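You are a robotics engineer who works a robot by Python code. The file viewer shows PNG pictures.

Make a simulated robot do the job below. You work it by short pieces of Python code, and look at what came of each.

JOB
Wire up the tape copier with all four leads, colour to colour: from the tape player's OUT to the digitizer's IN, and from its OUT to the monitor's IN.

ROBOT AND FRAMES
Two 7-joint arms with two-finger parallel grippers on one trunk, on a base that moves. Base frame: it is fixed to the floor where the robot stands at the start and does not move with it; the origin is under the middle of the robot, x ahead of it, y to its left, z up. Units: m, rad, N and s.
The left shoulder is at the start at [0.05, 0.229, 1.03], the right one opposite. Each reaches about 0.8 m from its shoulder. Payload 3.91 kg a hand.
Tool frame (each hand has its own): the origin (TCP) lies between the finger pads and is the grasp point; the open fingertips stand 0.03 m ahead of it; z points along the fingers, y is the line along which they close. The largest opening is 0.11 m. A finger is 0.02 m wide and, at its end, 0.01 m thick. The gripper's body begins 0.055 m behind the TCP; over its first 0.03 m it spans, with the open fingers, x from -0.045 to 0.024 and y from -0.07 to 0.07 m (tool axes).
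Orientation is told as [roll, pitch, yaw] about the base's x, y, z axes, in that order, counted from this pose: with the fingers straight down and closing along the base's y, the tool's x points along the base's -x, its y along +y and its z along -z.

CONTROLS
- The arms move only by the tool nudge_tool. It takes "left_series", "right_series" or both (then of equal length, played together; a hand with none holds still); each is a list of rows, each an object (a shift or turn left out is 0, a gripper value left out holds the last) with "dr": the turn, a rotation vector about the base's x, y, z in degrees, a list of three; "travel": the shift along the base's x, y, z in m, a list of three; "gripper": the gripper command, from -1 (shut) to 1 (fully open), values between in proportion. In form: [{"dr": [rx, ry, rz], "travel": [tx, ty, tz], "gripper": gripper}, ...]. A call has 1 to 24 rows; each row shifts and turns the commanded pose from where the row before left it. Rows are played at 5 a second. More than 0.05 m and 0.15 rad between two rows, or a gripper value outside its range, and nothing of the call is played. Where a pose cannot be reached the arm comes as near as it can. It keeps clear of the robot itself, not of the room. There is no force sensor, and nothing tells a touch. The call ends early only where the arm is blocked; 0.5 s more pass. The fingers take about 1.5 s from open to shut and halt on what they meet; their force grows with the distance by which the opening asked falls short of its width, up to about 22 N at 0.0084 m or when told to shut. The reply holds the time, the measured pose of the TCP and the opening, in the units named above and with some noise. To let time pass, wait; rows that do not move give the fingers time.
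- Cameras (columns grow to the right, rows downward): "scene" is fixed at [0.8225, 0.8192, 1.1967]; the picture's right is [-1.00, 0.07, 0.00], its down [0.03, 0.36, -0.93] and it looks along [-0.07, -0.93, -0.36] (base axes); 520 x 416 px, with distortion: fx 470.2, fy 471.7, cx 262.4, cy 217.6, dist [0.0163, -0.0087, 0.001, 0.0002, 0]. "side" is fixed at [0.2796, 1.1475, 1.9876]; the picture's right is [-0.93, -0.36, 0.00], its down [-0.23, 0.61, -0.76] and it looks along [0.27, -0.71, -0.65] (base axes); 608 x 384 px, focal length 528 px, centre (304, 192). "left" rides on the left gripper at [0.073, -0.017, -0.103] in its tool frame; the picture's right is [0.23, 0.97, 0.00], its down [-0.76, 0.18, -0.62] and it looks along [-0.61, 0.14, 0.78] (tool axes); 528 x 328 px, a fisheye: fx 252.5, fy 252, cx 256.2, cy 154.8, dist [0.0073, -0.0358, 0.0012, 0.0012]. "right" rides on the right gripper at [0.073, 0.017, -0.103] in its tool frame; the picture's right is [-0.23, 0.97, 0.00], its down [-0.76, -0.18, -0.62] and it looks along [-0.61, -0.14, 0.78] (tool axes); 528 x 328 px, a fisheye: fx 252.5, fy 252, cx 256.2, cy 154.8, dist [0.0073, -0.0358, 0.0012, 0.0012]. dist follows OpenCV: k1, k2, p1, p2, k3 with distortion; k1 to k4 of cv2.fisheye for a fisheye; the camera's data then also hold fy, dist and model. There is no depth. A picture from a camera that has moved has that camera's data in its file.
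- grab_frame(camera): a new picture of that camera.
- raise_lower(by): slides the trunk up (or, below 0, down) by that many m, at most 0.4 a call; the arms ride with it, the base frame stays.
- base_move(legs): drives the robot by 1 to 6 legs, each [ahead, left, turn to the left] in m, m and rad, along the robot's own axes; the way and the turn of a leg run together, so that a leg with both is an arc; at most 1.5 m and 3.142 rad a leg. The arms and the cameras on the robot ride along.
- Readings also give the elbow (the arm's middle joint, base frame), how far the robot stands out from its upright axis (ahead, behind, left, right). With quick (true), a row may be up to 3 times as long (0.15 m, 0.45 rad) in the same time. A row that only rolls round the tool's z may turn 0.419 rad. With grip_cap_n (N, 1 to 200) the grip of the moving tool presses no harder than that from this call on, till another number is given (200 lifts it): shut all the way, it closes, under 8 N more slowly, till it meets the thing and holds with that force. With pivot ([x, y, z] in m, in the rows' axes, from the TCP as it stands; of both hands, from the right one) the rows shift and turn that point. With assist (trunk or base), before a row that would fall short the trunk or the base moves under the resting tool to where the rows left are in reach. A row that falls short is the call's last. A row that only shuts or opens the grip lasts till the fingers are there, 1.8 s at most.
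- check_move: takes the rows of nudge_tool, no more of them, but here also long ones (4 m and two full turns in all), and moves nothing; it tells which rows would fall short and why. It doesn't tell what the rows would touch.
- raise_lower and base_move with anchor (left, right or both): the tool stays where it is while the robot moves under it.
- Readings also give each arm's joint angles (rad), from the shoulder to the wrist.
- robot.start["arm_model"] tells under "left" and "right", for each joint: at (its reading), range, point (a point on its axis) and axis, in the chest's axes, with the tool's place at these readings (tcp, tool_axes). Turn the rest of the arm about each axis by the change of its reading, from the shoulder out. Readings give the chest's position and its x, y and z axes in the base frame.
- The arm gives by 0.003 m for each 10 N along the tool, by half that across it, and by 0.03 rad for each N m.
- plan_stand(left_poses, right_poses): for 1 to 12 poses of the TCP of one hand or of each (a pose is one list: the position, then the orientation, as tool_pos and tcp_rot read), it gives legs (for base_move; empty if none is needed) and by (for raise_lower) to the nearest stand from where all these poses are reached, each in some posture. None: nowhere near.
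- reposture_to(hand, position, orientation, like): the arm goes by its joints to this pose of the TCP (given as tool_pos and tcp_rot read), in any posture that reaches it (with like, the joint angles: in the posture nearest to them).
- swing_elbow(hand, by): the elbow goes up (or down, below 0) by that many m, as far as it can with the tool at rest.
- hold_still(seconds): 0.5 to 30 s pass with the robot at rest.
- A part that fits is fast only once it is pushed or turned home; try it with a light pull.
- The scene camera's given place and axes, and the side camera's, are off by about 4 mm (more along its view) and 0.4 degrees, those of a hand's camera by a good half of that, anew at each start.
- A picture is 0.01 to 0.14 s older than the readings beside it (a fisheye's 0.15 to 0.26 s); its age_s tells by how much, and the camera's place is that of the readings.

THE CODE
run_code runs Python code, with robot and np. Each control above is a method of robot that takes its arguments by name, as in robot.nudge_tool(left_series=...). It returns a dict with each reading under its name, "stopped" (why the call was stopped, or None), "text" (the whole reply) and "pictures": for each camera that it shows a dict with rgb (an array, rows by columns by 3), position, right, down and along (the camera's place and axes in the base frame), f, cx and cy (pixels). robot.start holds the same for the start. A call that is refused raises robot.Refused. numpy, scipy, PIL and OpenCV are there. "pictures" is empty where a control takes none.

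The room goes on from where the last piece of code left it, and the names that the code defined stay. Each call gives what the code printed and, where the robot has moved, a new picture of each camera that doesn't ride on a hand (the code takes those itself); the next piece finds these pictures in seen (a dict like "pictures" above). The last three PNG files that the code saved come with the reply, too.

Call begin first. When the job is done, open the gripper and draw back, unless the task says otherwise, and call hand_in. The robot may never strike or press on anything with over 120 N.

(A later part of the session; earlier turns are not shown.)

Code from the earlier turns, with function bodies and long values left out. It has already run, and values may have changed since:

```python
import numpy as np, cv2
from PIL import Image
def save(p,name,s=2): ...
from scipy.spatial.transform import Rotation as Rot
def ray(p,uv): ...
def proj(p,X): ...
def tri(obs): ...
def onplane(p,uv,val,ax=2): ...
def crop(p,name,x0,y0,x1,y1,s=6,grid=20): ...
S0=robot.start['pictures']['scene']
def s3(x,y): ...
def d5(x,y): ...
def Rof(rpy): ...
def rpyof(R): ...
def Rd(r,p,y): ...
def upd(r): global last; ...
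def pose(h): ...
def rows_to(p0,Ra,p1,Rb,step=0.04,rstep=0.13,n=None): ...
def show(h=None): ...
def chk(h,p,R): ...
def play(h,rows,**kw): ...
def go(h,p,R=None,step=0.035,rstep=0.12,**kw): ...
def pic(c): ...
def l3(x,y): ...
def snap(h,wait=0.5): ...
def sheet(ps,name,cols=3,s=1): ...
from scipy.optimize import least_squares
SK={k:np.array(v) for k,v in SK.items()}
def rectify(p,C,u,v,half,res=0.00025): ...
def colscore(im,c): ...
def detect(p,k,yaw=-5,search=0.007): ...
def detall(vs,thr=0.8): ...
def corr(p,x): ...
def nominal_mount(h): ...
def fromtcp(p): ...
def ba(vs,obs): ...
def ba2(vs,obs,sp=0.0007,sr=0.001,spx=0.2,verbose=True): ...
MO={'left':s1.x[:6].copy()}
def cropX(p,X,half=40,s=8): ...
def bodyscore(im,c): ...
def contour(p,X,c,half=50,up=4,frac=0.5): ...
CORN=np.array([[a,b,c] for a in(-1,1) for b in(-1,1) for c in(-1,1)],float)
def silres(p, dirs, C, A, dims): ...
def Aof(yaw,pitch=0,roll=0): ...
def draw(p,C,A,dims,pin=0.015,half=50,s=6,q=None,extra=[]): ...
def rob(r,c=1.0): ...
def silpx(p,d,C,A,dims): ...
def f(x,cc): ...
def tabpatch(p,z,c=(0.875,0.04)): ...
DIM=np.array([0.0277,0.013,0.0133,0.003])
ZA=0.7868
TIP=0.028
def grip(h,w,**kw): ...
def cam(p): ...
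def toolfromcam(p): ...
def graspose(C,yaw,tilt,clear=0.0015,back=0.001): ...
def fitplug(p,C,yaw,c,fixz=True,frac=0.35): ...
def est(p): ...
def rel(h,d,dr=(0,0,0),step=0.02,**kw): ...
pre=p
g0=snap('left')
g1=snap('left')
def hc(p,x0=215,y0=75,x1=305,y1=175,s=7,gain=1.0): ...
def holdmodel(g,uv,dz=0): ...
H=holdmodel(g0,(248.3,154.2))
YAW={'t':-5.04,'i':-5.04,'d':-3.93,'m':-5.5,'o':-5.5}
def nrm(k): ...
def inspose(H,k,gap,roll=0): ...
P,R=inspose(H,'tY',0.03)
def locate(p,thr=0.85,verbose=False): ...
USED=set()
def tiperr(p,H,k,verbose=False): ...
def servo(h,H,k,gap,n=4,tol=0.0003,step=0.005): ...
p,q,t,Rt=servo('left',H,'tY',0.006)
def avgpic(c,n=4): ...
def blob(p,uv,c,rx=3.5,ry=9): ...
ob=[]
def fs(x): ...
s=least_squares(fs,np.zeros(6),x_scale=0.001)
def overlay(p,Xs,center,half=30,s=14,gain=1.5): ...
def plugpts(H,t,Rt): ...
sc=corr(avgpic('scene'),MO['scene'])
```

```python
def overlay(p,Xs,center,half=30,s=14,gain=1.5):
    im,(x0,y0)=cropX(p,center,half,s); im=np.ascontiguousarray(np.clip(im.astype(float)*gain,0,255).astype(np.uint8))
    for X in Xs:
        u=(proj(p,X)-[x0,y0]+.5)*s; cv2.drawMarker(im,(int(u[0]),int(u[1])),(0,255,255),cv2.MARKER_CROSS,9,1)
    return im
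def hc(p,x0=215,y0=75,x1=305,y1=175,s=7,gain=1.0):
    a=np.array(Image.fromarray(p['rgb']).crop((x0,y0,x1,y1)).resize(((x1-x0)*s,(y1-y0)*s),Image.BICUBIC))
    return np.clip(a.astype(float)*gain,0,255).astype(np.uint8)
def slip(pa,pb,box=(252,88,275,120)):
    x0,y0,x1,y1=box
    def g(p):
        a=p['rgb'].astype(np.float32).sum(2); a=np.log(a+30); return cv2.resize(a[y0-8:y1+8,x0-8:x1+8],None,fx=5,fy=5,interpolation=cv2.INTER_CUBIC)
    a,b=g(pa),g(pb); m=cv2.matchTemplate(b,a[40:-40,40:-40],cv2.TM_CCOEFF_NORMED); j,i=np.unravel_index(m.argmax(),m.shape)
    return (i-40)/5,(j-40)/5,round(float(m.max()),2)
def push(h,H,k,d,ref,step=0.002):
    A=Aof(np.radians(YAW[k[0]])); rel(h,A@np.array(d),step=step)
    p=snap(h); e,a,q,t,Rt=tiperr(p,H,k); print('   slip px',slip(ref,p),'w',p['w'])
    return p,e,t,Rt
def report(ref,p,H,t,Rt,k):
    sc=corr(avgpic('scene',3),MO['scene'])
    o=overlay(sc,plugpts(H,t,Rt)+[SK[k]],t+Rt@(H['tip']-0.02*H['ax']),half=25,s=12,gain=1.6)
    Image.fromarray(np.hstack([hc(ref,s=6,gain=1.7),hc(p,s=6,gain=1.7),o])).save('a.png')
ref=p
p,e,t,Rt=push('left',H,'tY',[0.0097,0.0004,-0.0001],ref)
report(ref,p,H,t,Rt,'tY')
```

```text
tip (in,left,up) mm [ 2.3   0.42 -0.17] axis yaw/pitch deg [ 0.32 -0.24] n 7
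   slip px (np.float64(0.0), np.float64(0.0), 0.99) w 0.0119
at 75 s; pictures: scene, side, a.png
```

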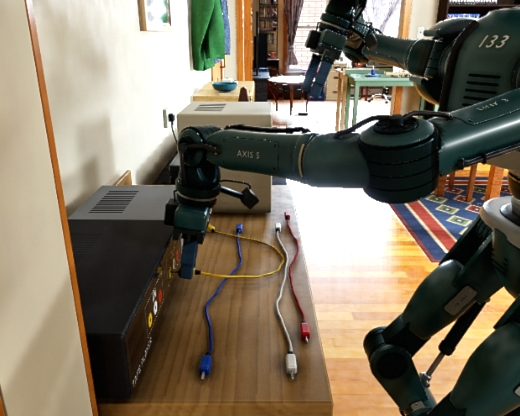

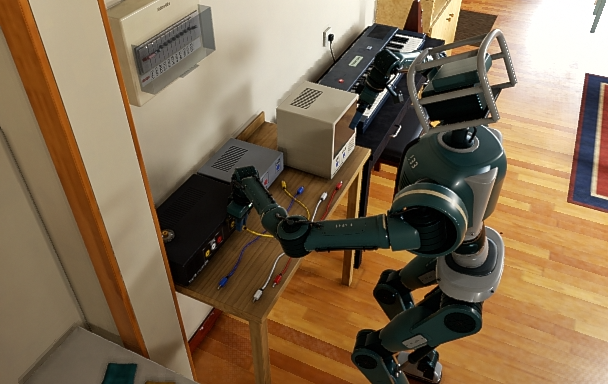

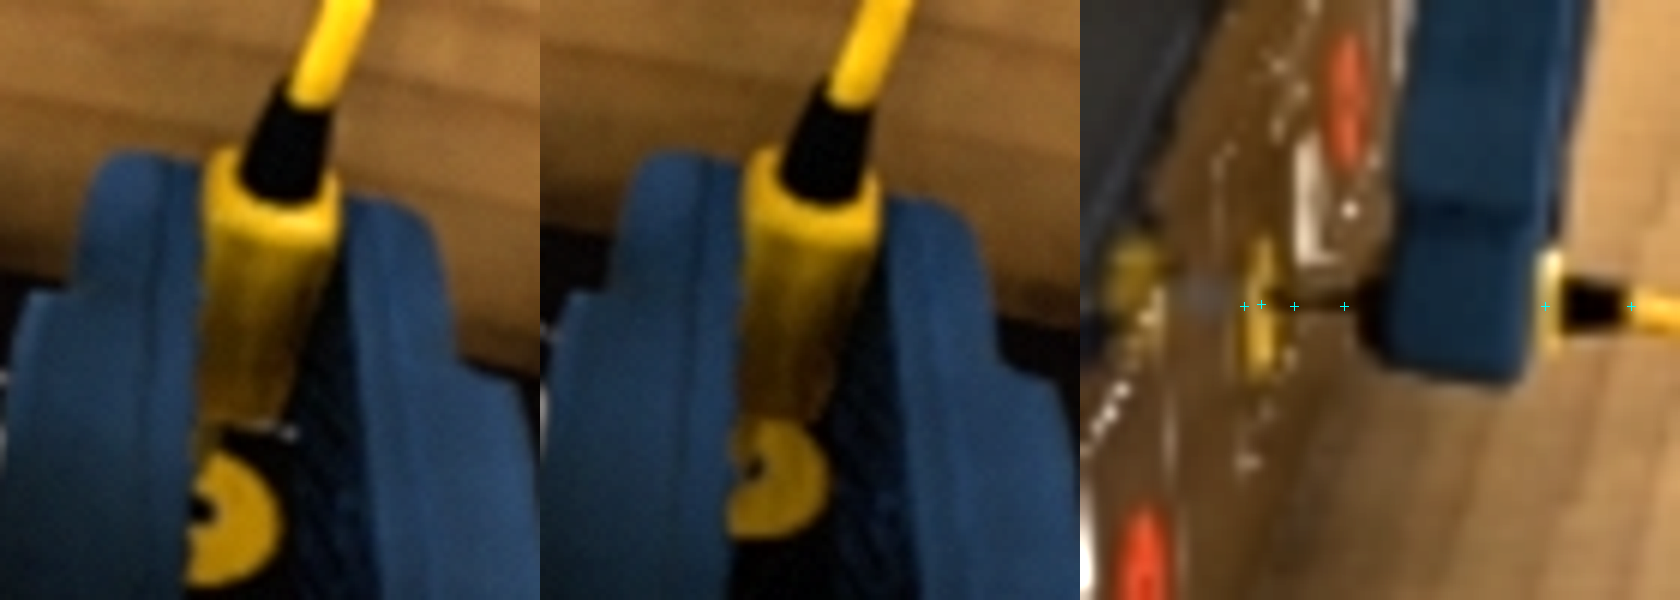

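```python
def hoverlay(p,H,extra=[],s=10,gain=1.8,box=(230,75,290,175)):
    x0,y0,x1,y1=box; im=np.ascontiguousarray(hc(p,x0,y0,x1,y1,s,gain)); c=cam(p); t,Rt=toolfromcam(p)
    T=lambda X:((proj(c,X).reshape(-1,2)-[x0,y0]+.5)*s).astype(np.int32)
    a=Rt@H['ax']; y=Rt[:,1]-a*(a@Rt[:,1]); y/=np.linalg.norm(y); u=np.cross(a,y); tip=t+Rt@H['tip']
    th=np.linspace(0,2*np.pi,30)[:,None]
    for d,r in ((0.0015,0.0016),(0.042,0.0052),(0.054,0.0032)):
        cv2.polylines(im,[T(tip-d*a+r*(np.cos(th)*y+np.sin(th)*u))],True,(0,255,255),1)
    sp=np.random.RandomState(0).randn(200,3); sp/=np.linalg.norm(sp,axis=1,keepdims=True)
    L,Wd,Hh,r=DIM; P=(tip-TIP*a+(CORN*[L/2-r,Wd/2-r,Hh/2-r])@np.stack([a,y,u],1).T)[:,None]+r*sp
    cv2.polylines(im,[cv2.convexHull(T(P.reshape(-1,3)))],True,(0,255,0),1)
    return im
pa=dict(p); pa['rgb']=avgpic('left',6)['rgb']
Image.fromarray(np.hstack([hoverlay(g0,H,s=9),hoverlay(pa,H,s=9,gain=2),hc(pa,230,125,290,175,9,2.5).repeat(1,0).tolist() and np.vstack([hc(pa,235,135,265,185,18,2.5)])])).save('a.png')
```

```text
at 75 s; pictures: a.png
```

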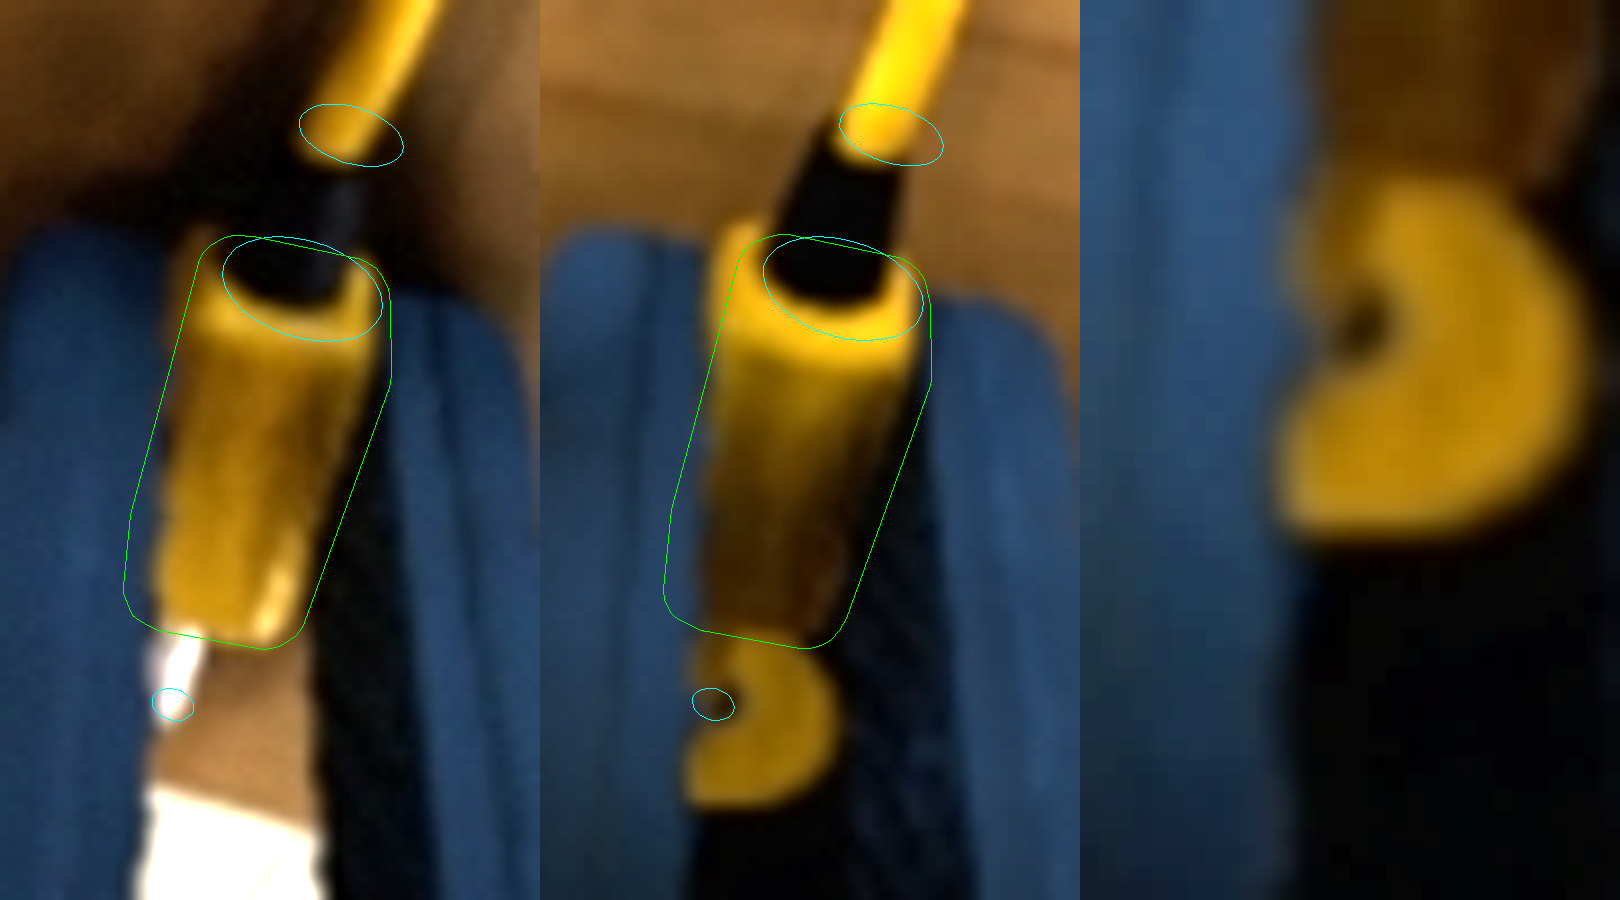

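```python
def discover(im,q,k,box,s):
    x0,y0=box[:2]; A=Aof(np.radians(YAW[k[0]])); th=np.linspace(0,2*np.pi,40)[:,None]
    for r in (0.0022,0.0105):
        cv2.polylines(im,[((proj(q,SK[k]+r*(np.cos(th)*A[:,1]+np.sin(th)*A[:,2]))-[x0,y0]+.5)*s).astype(np.int32)],True,(255,0,255),1)
    return im
H['tip']=H['tip']+np.array([0,-0.0011,0])-0.0005*H['ax']
box=(232,130,272,180)
q,_,_,_=locate(pa,verbose=True)
im1=discover(hoverlay(pa,H,s=16,gain=2.3,box=box),q,'tY',box,16)
p,e,t,Rt=push('left',H,'tY',[-0.0065,0.0006,0],ref)
pb=dict(p); pb['rgb']=avgpic('left',6)['rgb']; q,_,_,_=locate(pb,verbose=True)
im2=discover(hoverlay(pb,H,s=16,gain=2.3,box=box),q,'tY',box,16)
Image.fromarray(np.hstack([im1,im2])).save('a.png')
```

```text
['iY', 'iW', 'iR', 'tW', 'tR', 'dY', 'dW'] shift mm [-0.8717 -0.488  -0.1569] deg [-0.018   0.0071  0.0022] res 0.03754086061734393
tip (in,left,up) mm [-3.49 -0.88  0.33] axis yaw/pitch deg [0.3  0.04] n 7
   slip px (np.float64(0.0), np.float64(0.0), 1.0) w 0.0119
['iY', 'iW', 'iR', 'tW', 'tR', 'dY', 'dW'] shift mm [ 0.1794 -1.0303  0.3237] deg [ 0.0613 -0.008  -0.0421] res 0.07169629447346747
at 77 s; pictures: scene, side, a.png
```

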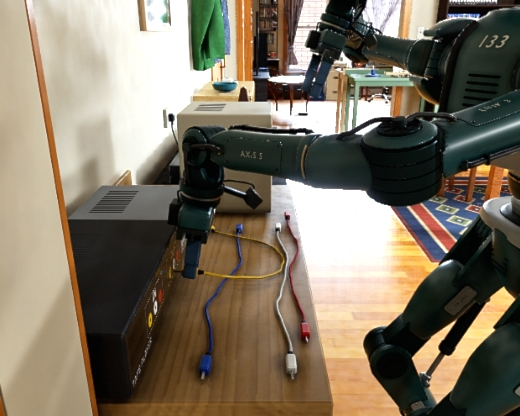

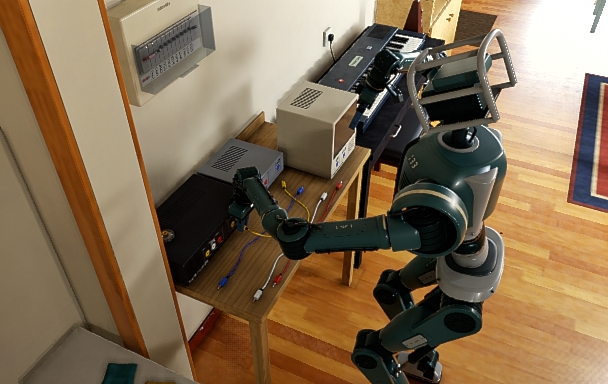

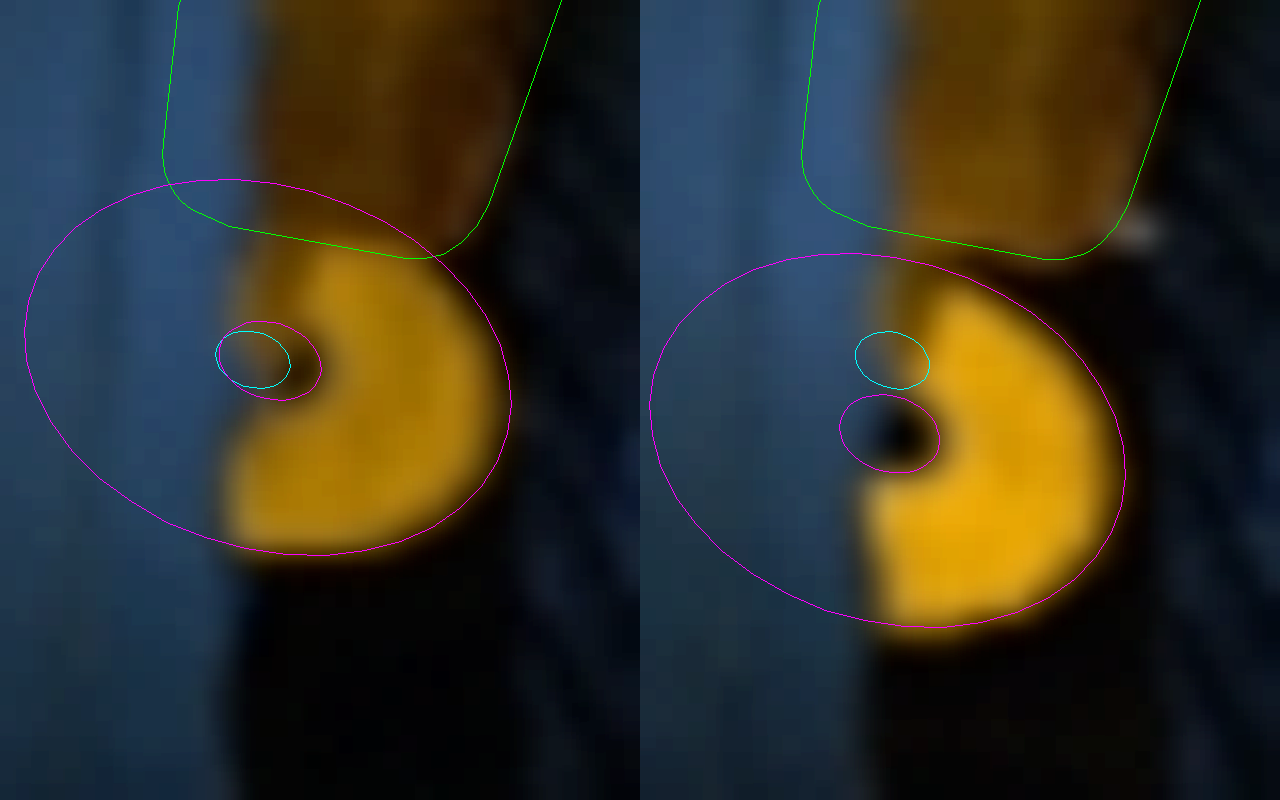

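```python
p,q,t,Rt=servo('left',H,'tY',0.002,n=5,tol=0.00035)
e,_,_,_,_=tiperr(p,H,'tY')
p,e,t,Rt=push('left',H,'tY',[0.003-e[0],-e[1]*0.7,-e[2]*0.7],ref)
p,e,t,Rt=push('left',H,'tY',[0.003,0,0],ref)
report(ref,p,H,t,Rt,'tY')
```

```text
['iY', 'iW', 'iR', 'tW', 'tR', 'dY', 'dW'] shift mm [ 0.1571 -0.9706  0.2775] deg [ 0.0563 -0.0075 -0.0602] res 0.07034839606301947
tip (in,left,up) mm [-3.51 -0.88  0.27] axis yaw/pitch deg [0.28 0.04] n 7
tip (in,left,up) mm [-1.49  0.1   0.25] axis yaw/pitch deg [0.26 0.1 ] n 7
tip (in,left,up) mm [-1.49  0.1   0.25] axis yaw/pitch deg [0.26 0.1 ] n 7
tip (in,left,up) mm [ 2.41  0.67 -0.46] axis yaw/pitch deg [ 0.19 -0.02] n 7
   slip px (np.float64(0.0), np.float64(0.0), 0.99) w 0.0119
tip (in,left,up) mm [ 4.78  0.44 -1.11] axis yaw/pitch deg [ 0.21 -0.18] n 7
   slip px (np.float64(0.0), np.float64(0.0), 0.99) w 0.0119
at 81 s; pictures: scene, side, a.png
```

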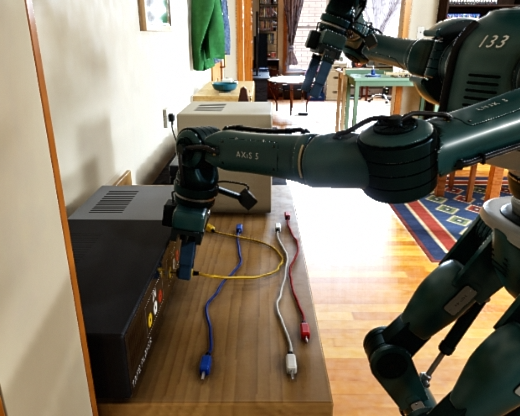

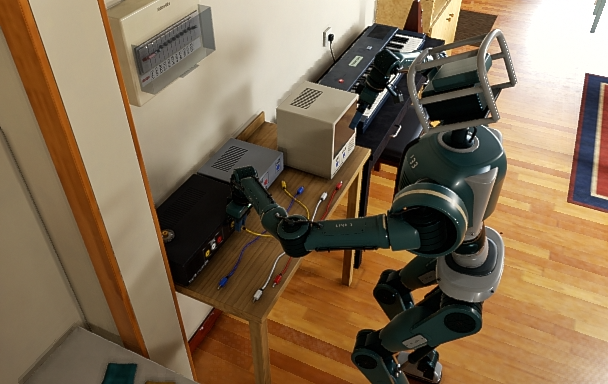

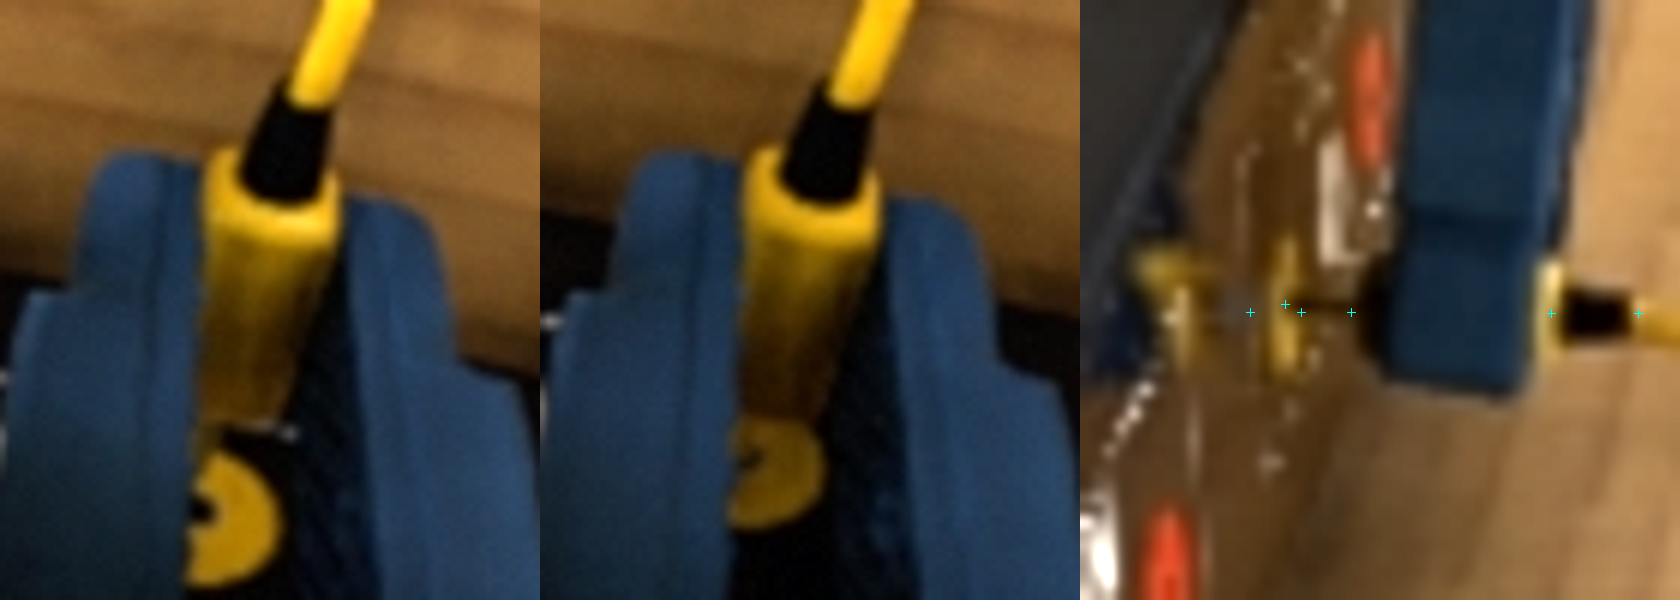

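```python
for i in range(3):
    p,e,t,Rt=push('left',H,'tY',[0.003,-e[1]*0.4,-e[2]*0.4],ref)
report(ref,p,H,t,Rt,'tY')
```

```text
tip (in,left,up) mm [ 7.78  0.39 -0.94] axis yaw/pitch deg [ 0.33 -0.19] n 7
   slip px (np.float64(0.2), np.float64(0.0), 0.99) w 0.0119
tip (in,left,up) mm [ 9.11  0.38 -1.06] axis yaw/pitch deg [ 0.28 -0.44] n 7
   slip px (np.float64(0.2), np.float64(0.0), 0.99) w 0.0119
tip (in,left,up) mm [10.62  0.39 -1.06] axis yaw/pitch deg [ 0.31 -0.81] n 7
   slip px (np.float64(0.2), np.float64(0.0), 0.99) w 0.0119
at 84 s; pictures: scene, side, a.png
```

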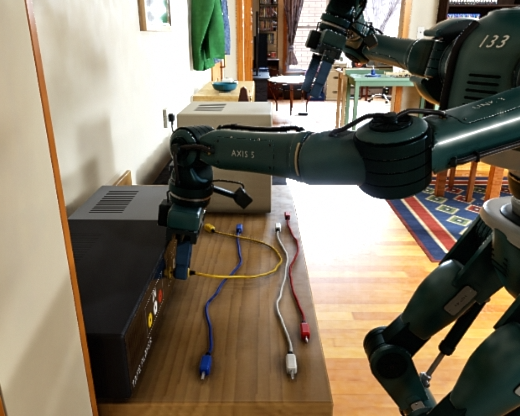

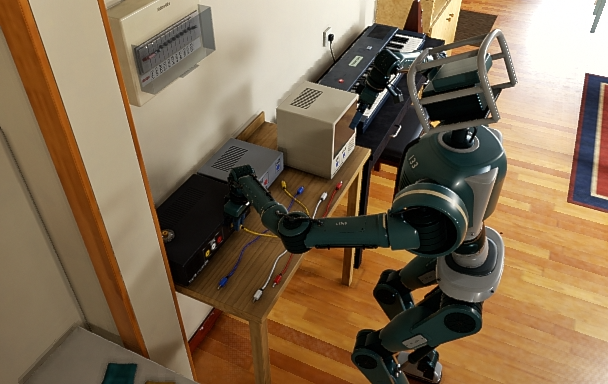

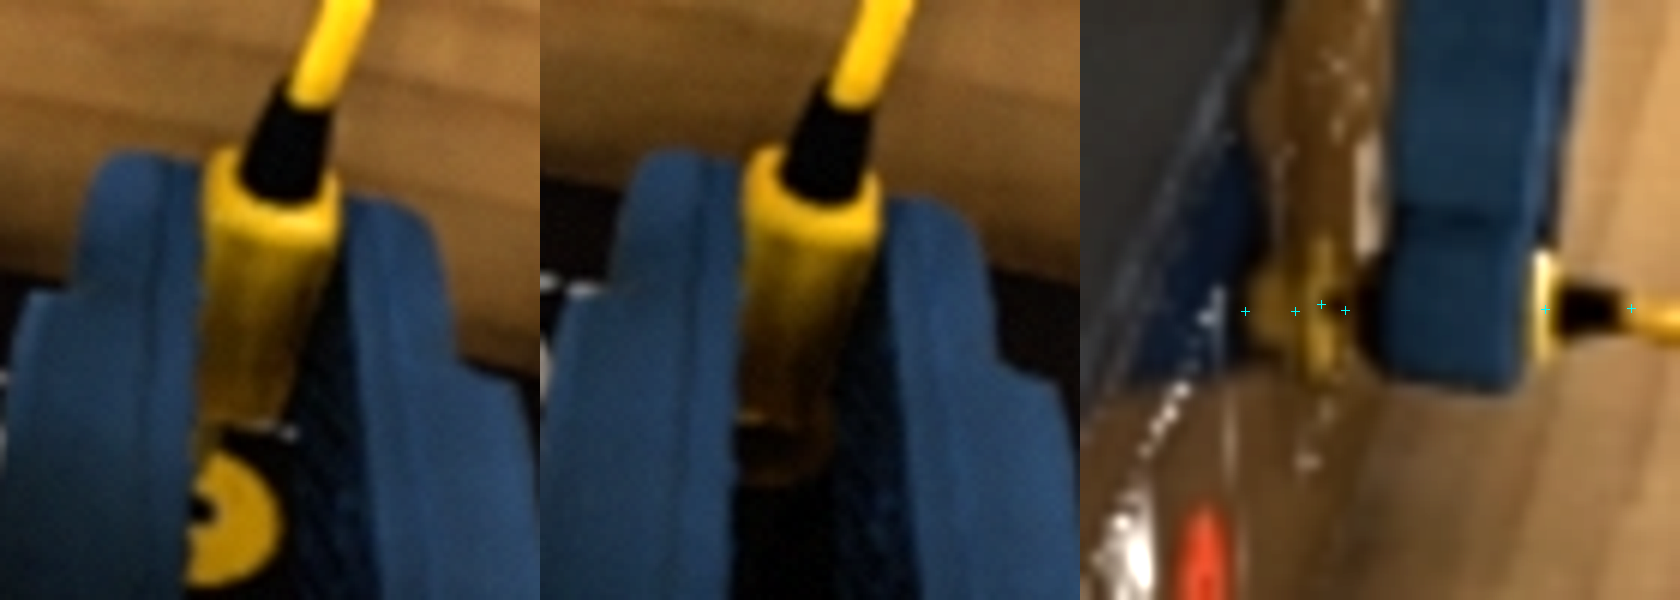

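```python
for i in range(3):
    p,e,t,Rt=push('left',H,'tY',[0.002,0,0],ref)
    if abs(slip(ref,p)[1])>0.7: break
locate(p,verbose=True)
report(ref,p,H,t,Rt,'tY')
```

```text
tip (in,left,up) mm [13.29  0.43 -1.02] axis yaw/pitch deg [ 0.2  -0.64] n 7
   slip px (np.float64(0.2), np.float64(0.0), 0.98) w 0.0119
tip (in,left,up) mm [14.64  0.44 -0.99] axis yaw/pitch deg [ 0.3  -0.68] n 7
   slip px (np.float64(0.2), np.float64(0.0), 0.98) w 0.0119
tip (in,left,up) mm [14.7   0.45 -1.07] axis yaw/pitch deg [ 0.28 -1.22] n 7
   slip px (np.float64(0.2), np.float64(0.0), 0.98) w 0.0119
['iY', 'iW', 'iR', 'tW', 'tR', 'dY', 'dW'] shift mm [-1.7881 -0.2728 -0.1308] deg [-0.0074  0.0116  0.0372] res 0.0725078029049008
at 87 s; pictures: scene, side, a.png
```

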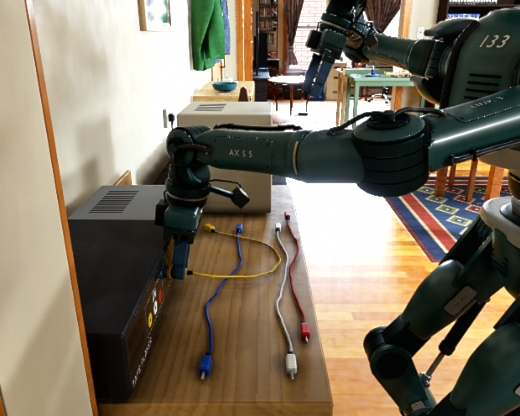

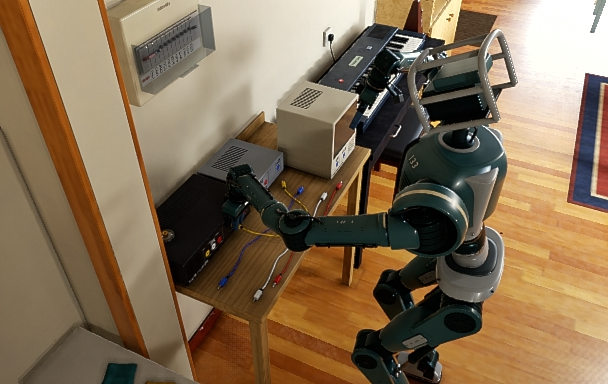

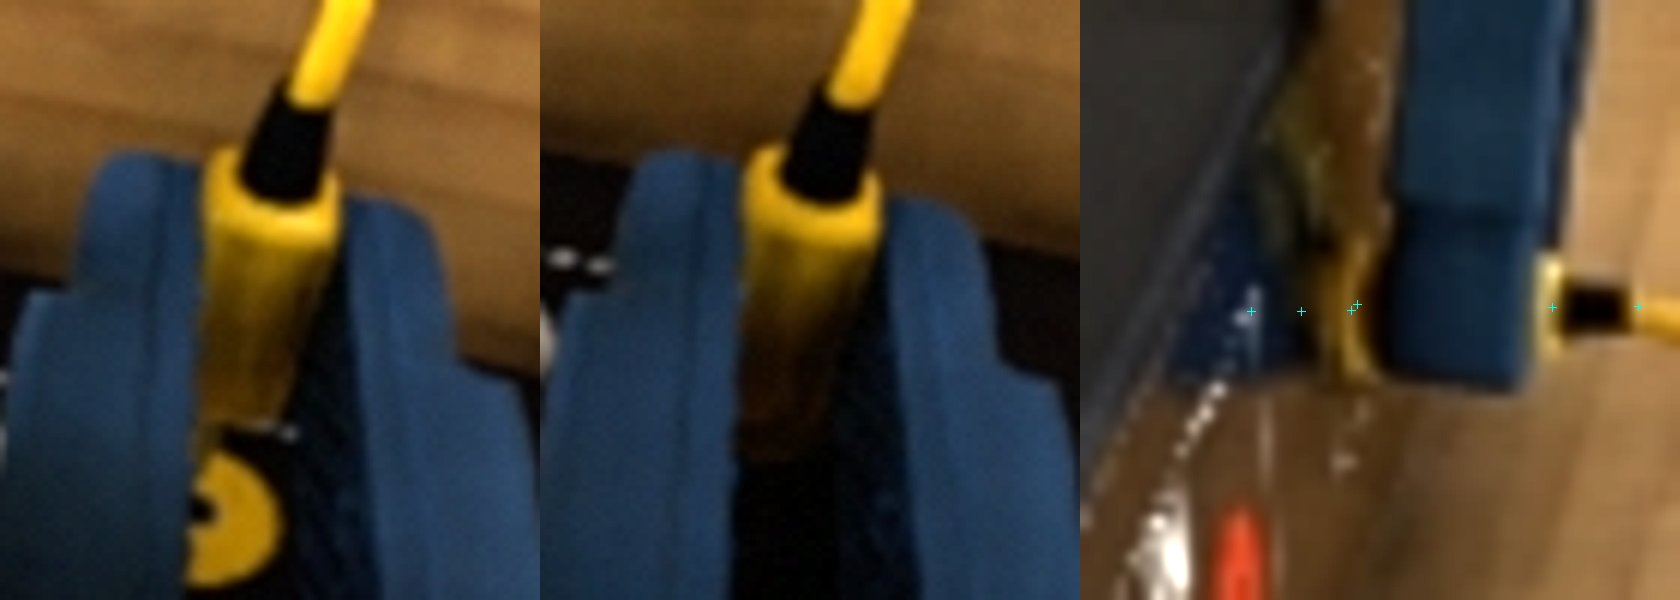

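```python
p,e,t,Rt=push('left',H,'tY',[-0.0055,0,-0.0007],ref)
p,e,t,Rt=push('left',H,'tY',[-0.0015,0,0],ref)
p,e,t,Rt=push('left',H,'tY',[0.002,0,0],ref)
```

```text
tip (in,left,up) mm [14.66  0.42 -0.9 ] axis yaw/pitch deg [ 0.21 -0.25] n 7
   slip px (np.float64(0.2), np.float64(0.0), 0.98) w 0.0119
tip (in,left,up) mm [14.54  0.45 -0.88] axis yaw/pitch deg [ 0.31 -0.07] n 7
   slip px (np.float64(0.2), np.float64(0.0), 0.98) w 0.0119
tip (in,left,up) mm [14.56  0.47 -0.93] axis yaw/pitch deg [ 0.33 -0.32] n 7
   slip px (np.float64(0.2), np.float64(0.0), 0.98) w 0.0119
at 90 s; pictures: scene, side
```

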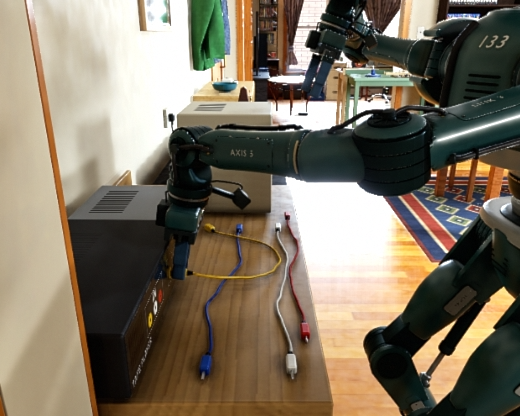

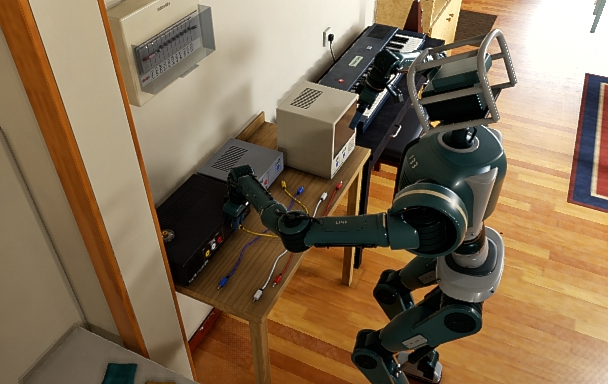

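```python
p,e,t,Rt=push('left',H,'tY',[-0.0045,0,0],ref)
p,e,t,Rt=push('left',H,'tY',[0.007,0,0],ref)
p,e,t,Rt=push('left',H,'tY',[-0.0045,0,0],ref)
grip('left',0.022)
p=snap('left'); tiperr(p,H,'tY'); print(p['w'])
pr=p
rel('left',[-0.006,0,0.04],step=0.008)
USED.add('tY')
p=snap('left'); sc=corr(avgpic('scene',3),MO['scene'])
n=nrm('tY')
o=overlay(sc,[SK['tY']-d*n for d in (0,0.028,0.04)],SK['tY']-0.02*n,half=25,s=12,gain=1.6)
Image.fromarray(np.hstack([hc(pr,s=6,gain=1.7),hc(p,215,45,305,145,s=6,gain=1.7),o])).save('a.png')
```

```text
tip (in,left,up) mm [13.45  0.46 -0.84] axis yaw/pitch deg [0.25 0.28] n 7
   slip px (np.float64(0.2), np.float64(0.0), 0.98) w 0.0119
tip (in,left,up) mm [14.63  0.42 -0.99] axis yaw/pitch deg [ 0.49 -0.8 ] n 7
   slip px (np.float64(0.2), np.float64(0.0), 0.98) w 0.0119
tip (in,left,up) mm [14.56  0.44 -0.84] axis yaw/pitch deg [0.34 0.07] n 7
   slip px (np.float64(0.2), np.float64(0.0), 0.98) w 0.0119
tip (in,left,up) mm [13.64 -0.04  0.39] axis yaw/pitch deg [-0.19 -0.  ] n 6
0.0222
at 98 s; pictures: scene, side, a.png
```

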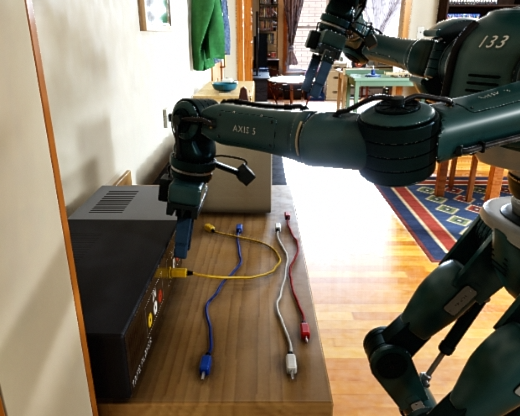

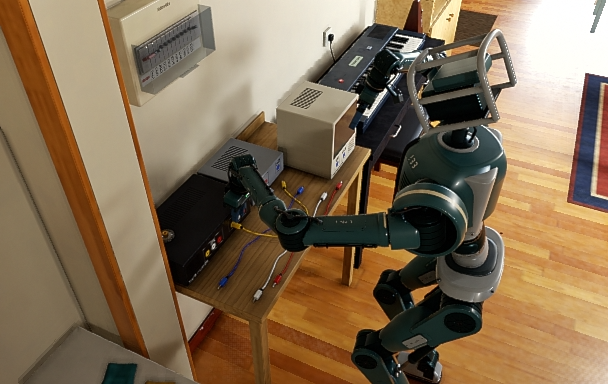

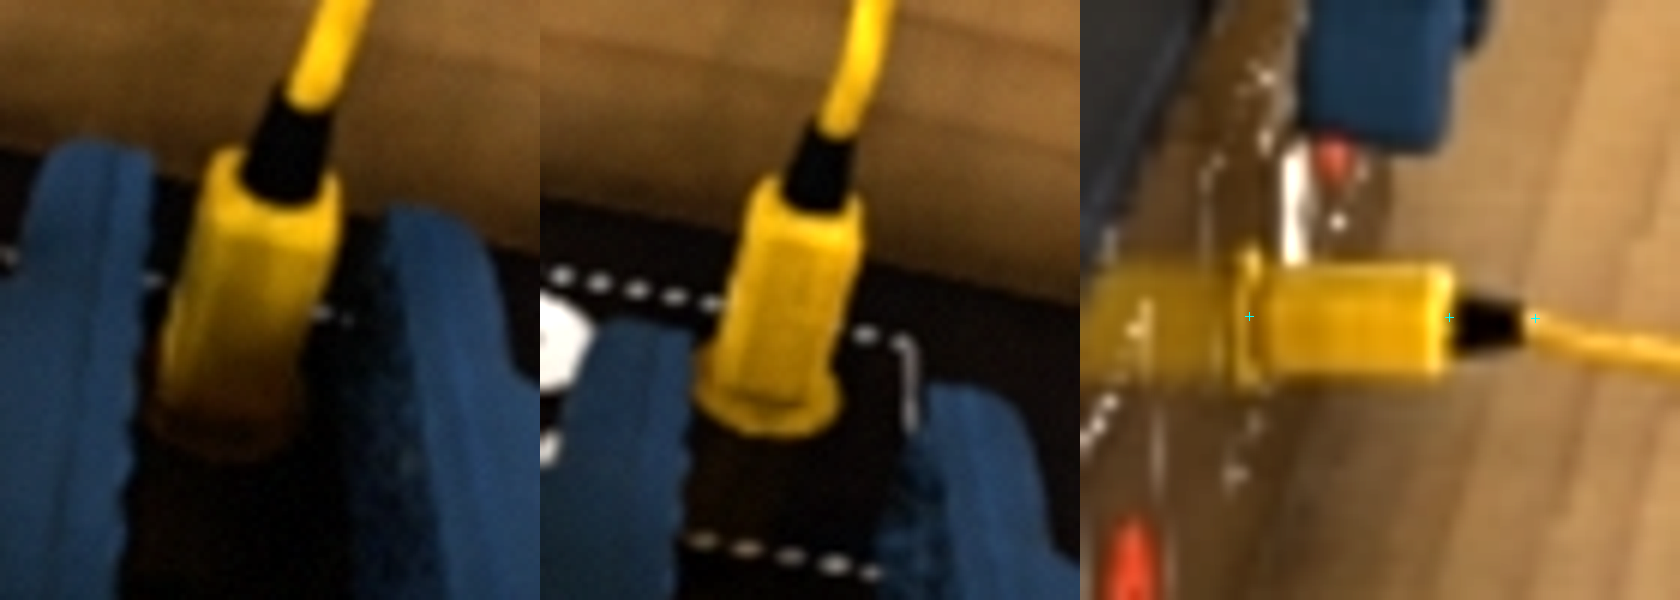

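```python
Y0={'left':0.00016}; ZA=0.7871
def hover(h,C,yaw,c,tilt,dz,w=None,frac=0.35,step=0.03):
    P,R=graspose(C,yaw,tilt)
    go(h,P+[0,0,dz],R,step=step,rstep=0.11)
    if w: grip(h,w)
    p=snap(h); C2,y2,q,e=fitplug(cam(p),C,yaw,c,frac=frac)
    C2,y2,q,e=fitplug(cam(p),C2,y2,c,frac=frac)
    print('plug',C2,np.degrees(y2).round(1),'res',round(e,2))
    return p,C2,y2,draw(cam(p),C2,Aof(y2),DIM,pin=0.014,q=q,half=50,s=6)
go('left',[0.83,0.14,0.91],Rd(0,-10,0))
grip('left',0.04)
go('left',[0.77,0.26,0.89],Rd(0,-10,45))
C=np.array([0.746,0.307,ZA])
p,C,yaw,im1=hover('left',C,np.radians(88),'W',10,0.05)
p,C,yaw,im2=hover('left',C,yaw,'W',10,0.018)
save(p,'l.png',2); Image.fromarray(np.hstack([im1,im2])).save('a.png'); show('left')
```

```text
plug [0.745  0.3102 0.7871] 87.1 res 0.44
ERR left [-0.0025 -0.0017 -0.0013] 0.008158403928464203
plug [0.7454 0.3066 0.7871] 87.4 res 0.48
left [0.7421 0.3031 0.8292] [  0.3 -10.   87.4] w 0.04 q [ 1.14  0.93 -1.36  1.73  1.17 -1.59  2.31] elb [0.52 0.47 1.06]
at 105 s; pictures: scene, side, l.png, a.png
```

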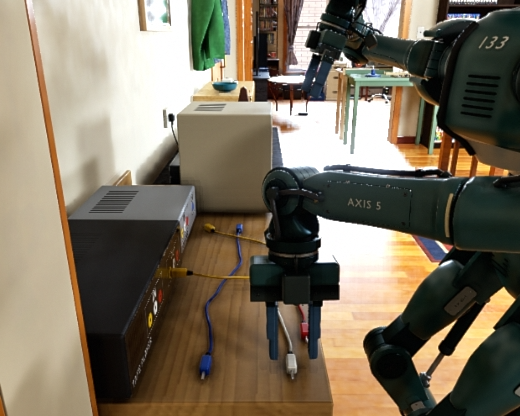

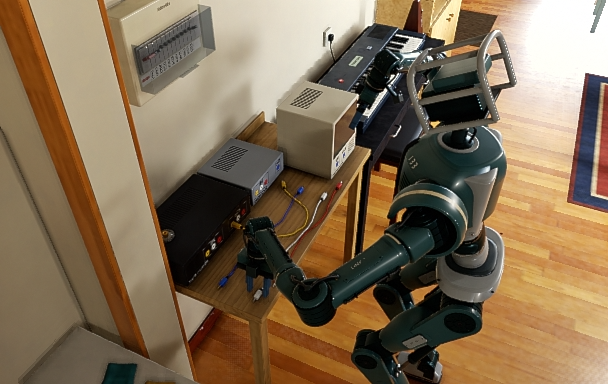

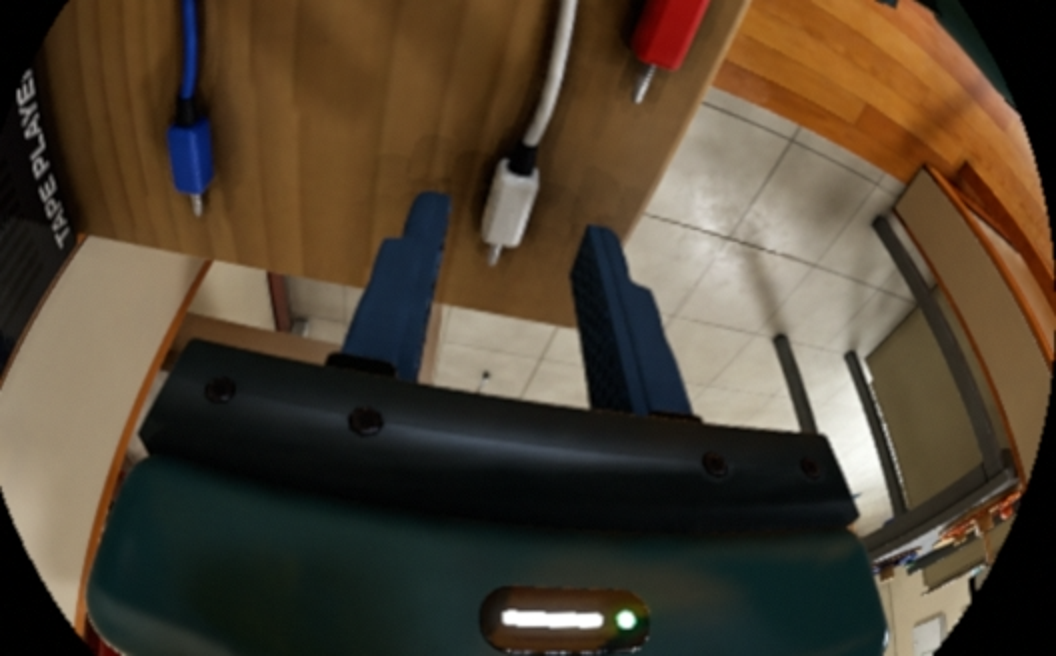

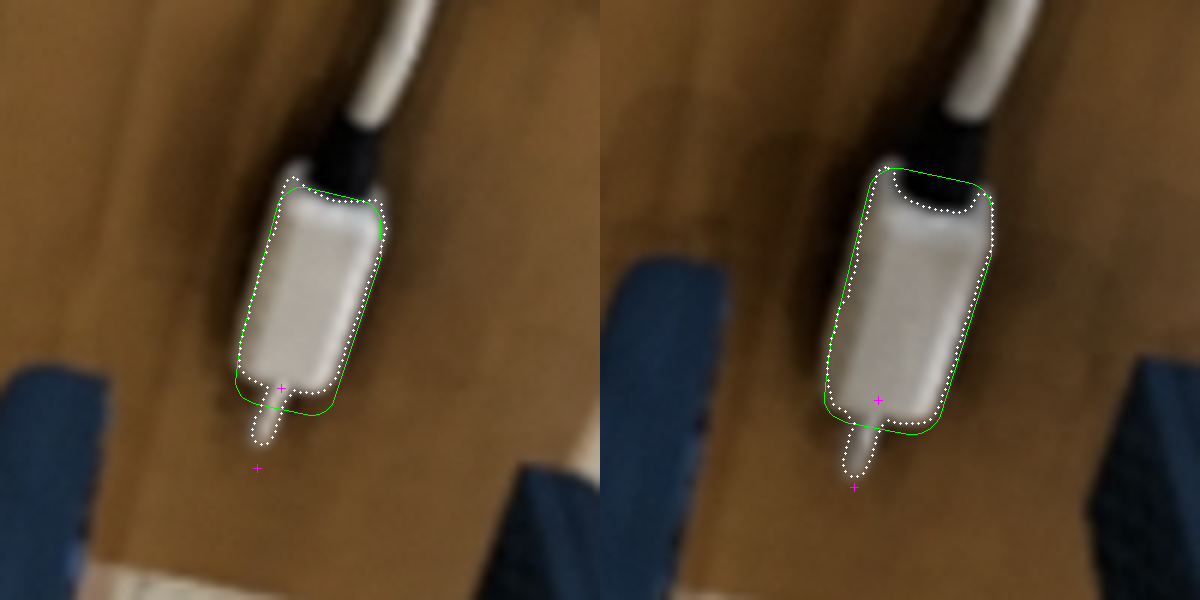

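```python
def segdist(p,d,Xa,Xb):
    P=Xa+np.linspace(0,1,15)[:,None]*(Xb-Xa)-p['position']
    return np.linalg.norm(np.cross(d[:,None,:],P[None]),axis=2).min(1)
def fitplug(p,C,yaw,c,frac=0.35):
    q0=contour(p,C,c,frac=frac); d0=ray(p,q0)
    x=np.array([C[0],C[1],yaw])
    for cc in (3,2,1,0.4):
        Cc=np.array([x[0],x[1],C[2]]); a=Aof(x[2])[:,0]
        keep=(segdist(p,d0,Cc-0.013*a,Cc-0.03*a)>0.0062)&(segdist(p,d0,Cc+0.014*a,Cc+0.03*a)>0.0032)
        d=d0[keep]
        s=least_squares(lambda x:rob(silpx(p,d,np.array([x[0],x[1],C[2]]),Aof(x[2]),DIM),cc),x,x_scale=[0.001,0.001,0.05]); x=s.x
    return np.array([x[0],x[1],C[2]]),x[2],q0[keep],np.median(np.abs(s.fun))
def descend(h,p,c,C,yaw,tilt,frac=0.35):
    C,yaw,q,e=fitplug(cam(p),C,yaw,c,frac)
    P,R=graspose(C,yaw,tilt); t,Rt=toolfromcam(p)
    d=P-t; d[2]=P[2]-est(p)[2]
    dr=np.degrees(Rot.from_matrix(R@Rt.T).as_rotvec()); print('move',d,dr)
    rel(h,[d[0],d[1],0],dr); rel(h,[0,0,d[2]],step=0.006)
    p=snap(h); C,yaw,q,e=fitplug(cam(p),C,yaw,c,frac); t,Rt=toolfromcam(p)
    print('z',P[2],p['tcp'][2],t[2],'plug',C,np.degrees(yaw),'in tool',Rt.T@(C-t))
    return p,C,yaw,draw(cam(p),C,Aof(yaw),DIM,pin=0.014,q=q,half=50,s=6)
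Cq,yq,_,_=fitplug(cam(pre),np.array([0.805,0.32,ZA]),1.69,'Y'); t,Rt=toolfromcam(pre); print('yellow check: tip in tool',Rt.T@(Cq+TIP*Aof(yq)[:,0]-t))
preW,C,yaw,im=descend('left',p,'W',C-[0,0.001,0],yaw,10,0.45)
Image.fromarray(im).save('a.png')
```

```text
yellow check: tip in tool [-0.0291  0.0014  0.0307]
move [ 0.0016 -0.0033 -0.0159] [ 0.0226 -0.3497  3.2391]
z 0.8123070661893684 0.8121 0.8107978891273541 plug [0.7459 0.3057 0.7871] 87.46366469179205 in tool [-0.0014 -0.0009  0.0243]
at 108 s; pictures: scene, side, a.png
```

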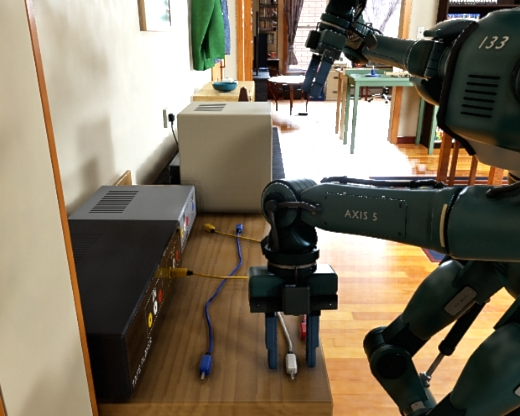

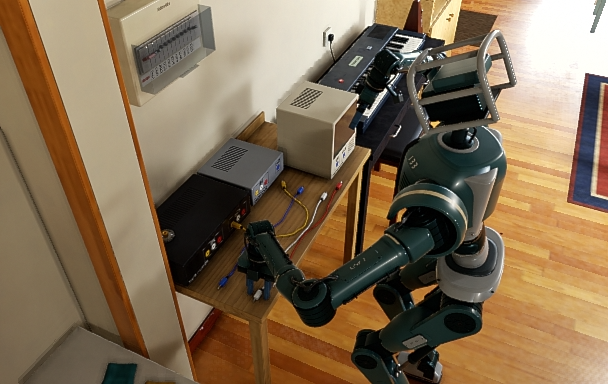

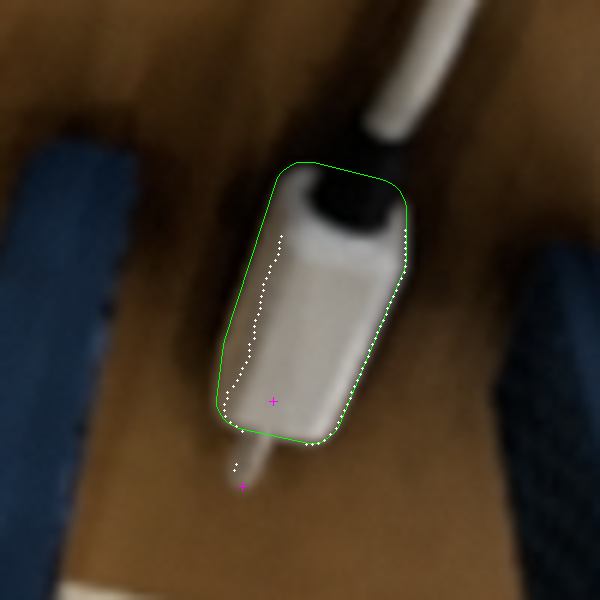

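```python
def close_lift(h,pre,C,yaw,lift=0.04):
    t,Rt=toolfromcam(pre); zoff=est(pre)[2]-t[2]
    c=cam(pre); Xt=C+TIP*Aof(yaw)[:,0]
    X=onplane(c,proj(c,Xt),ZA+0.0003-zoff)
    ax=np.cross(Rt[:,1],[0,0,1.]); ax/=np.linalg.norm(ax)
    if ax@Rt[:,0]>0: ax=-ax
    tip=Rt.T@(X-t); tip[1]=Y0[h]; H={'tip':tip,'ax':Rt.T@ax}
    grip(h,0.0); g0=snap(h)
    rel(h,[0,0,lift],step=0.01); g1=snap(h)
    print(H,'w',g0['w'],g1['w'],'slip',slip(g0,g1))
    return H,g0,g1
HY={'tip':np.array([-0.02975,0.00016,0.0298]),'ax':H['ax']}; gY=g1
H,g0,g1=close_lift('left',preW,C,yaw)
Image.fromarray(np.hstack([hoverlay(gY,HY,s=8,gain=1.4),hoverlay(g0,H,s=8,gain=1.2),hoverlay(g1,H,s=8,gain=1.2)])).save('a.png')
```

```text
{'tip': array([-0.0291,  0.0002,  0.0293]), 'ax': array([-0.9851, -0.    ,  0.1714])} w 0.0123 0.0123 slip (np.float64(0.2), np.float64(0.2), 0.75)
at 111 s; pictures: scene, side, a.png
```

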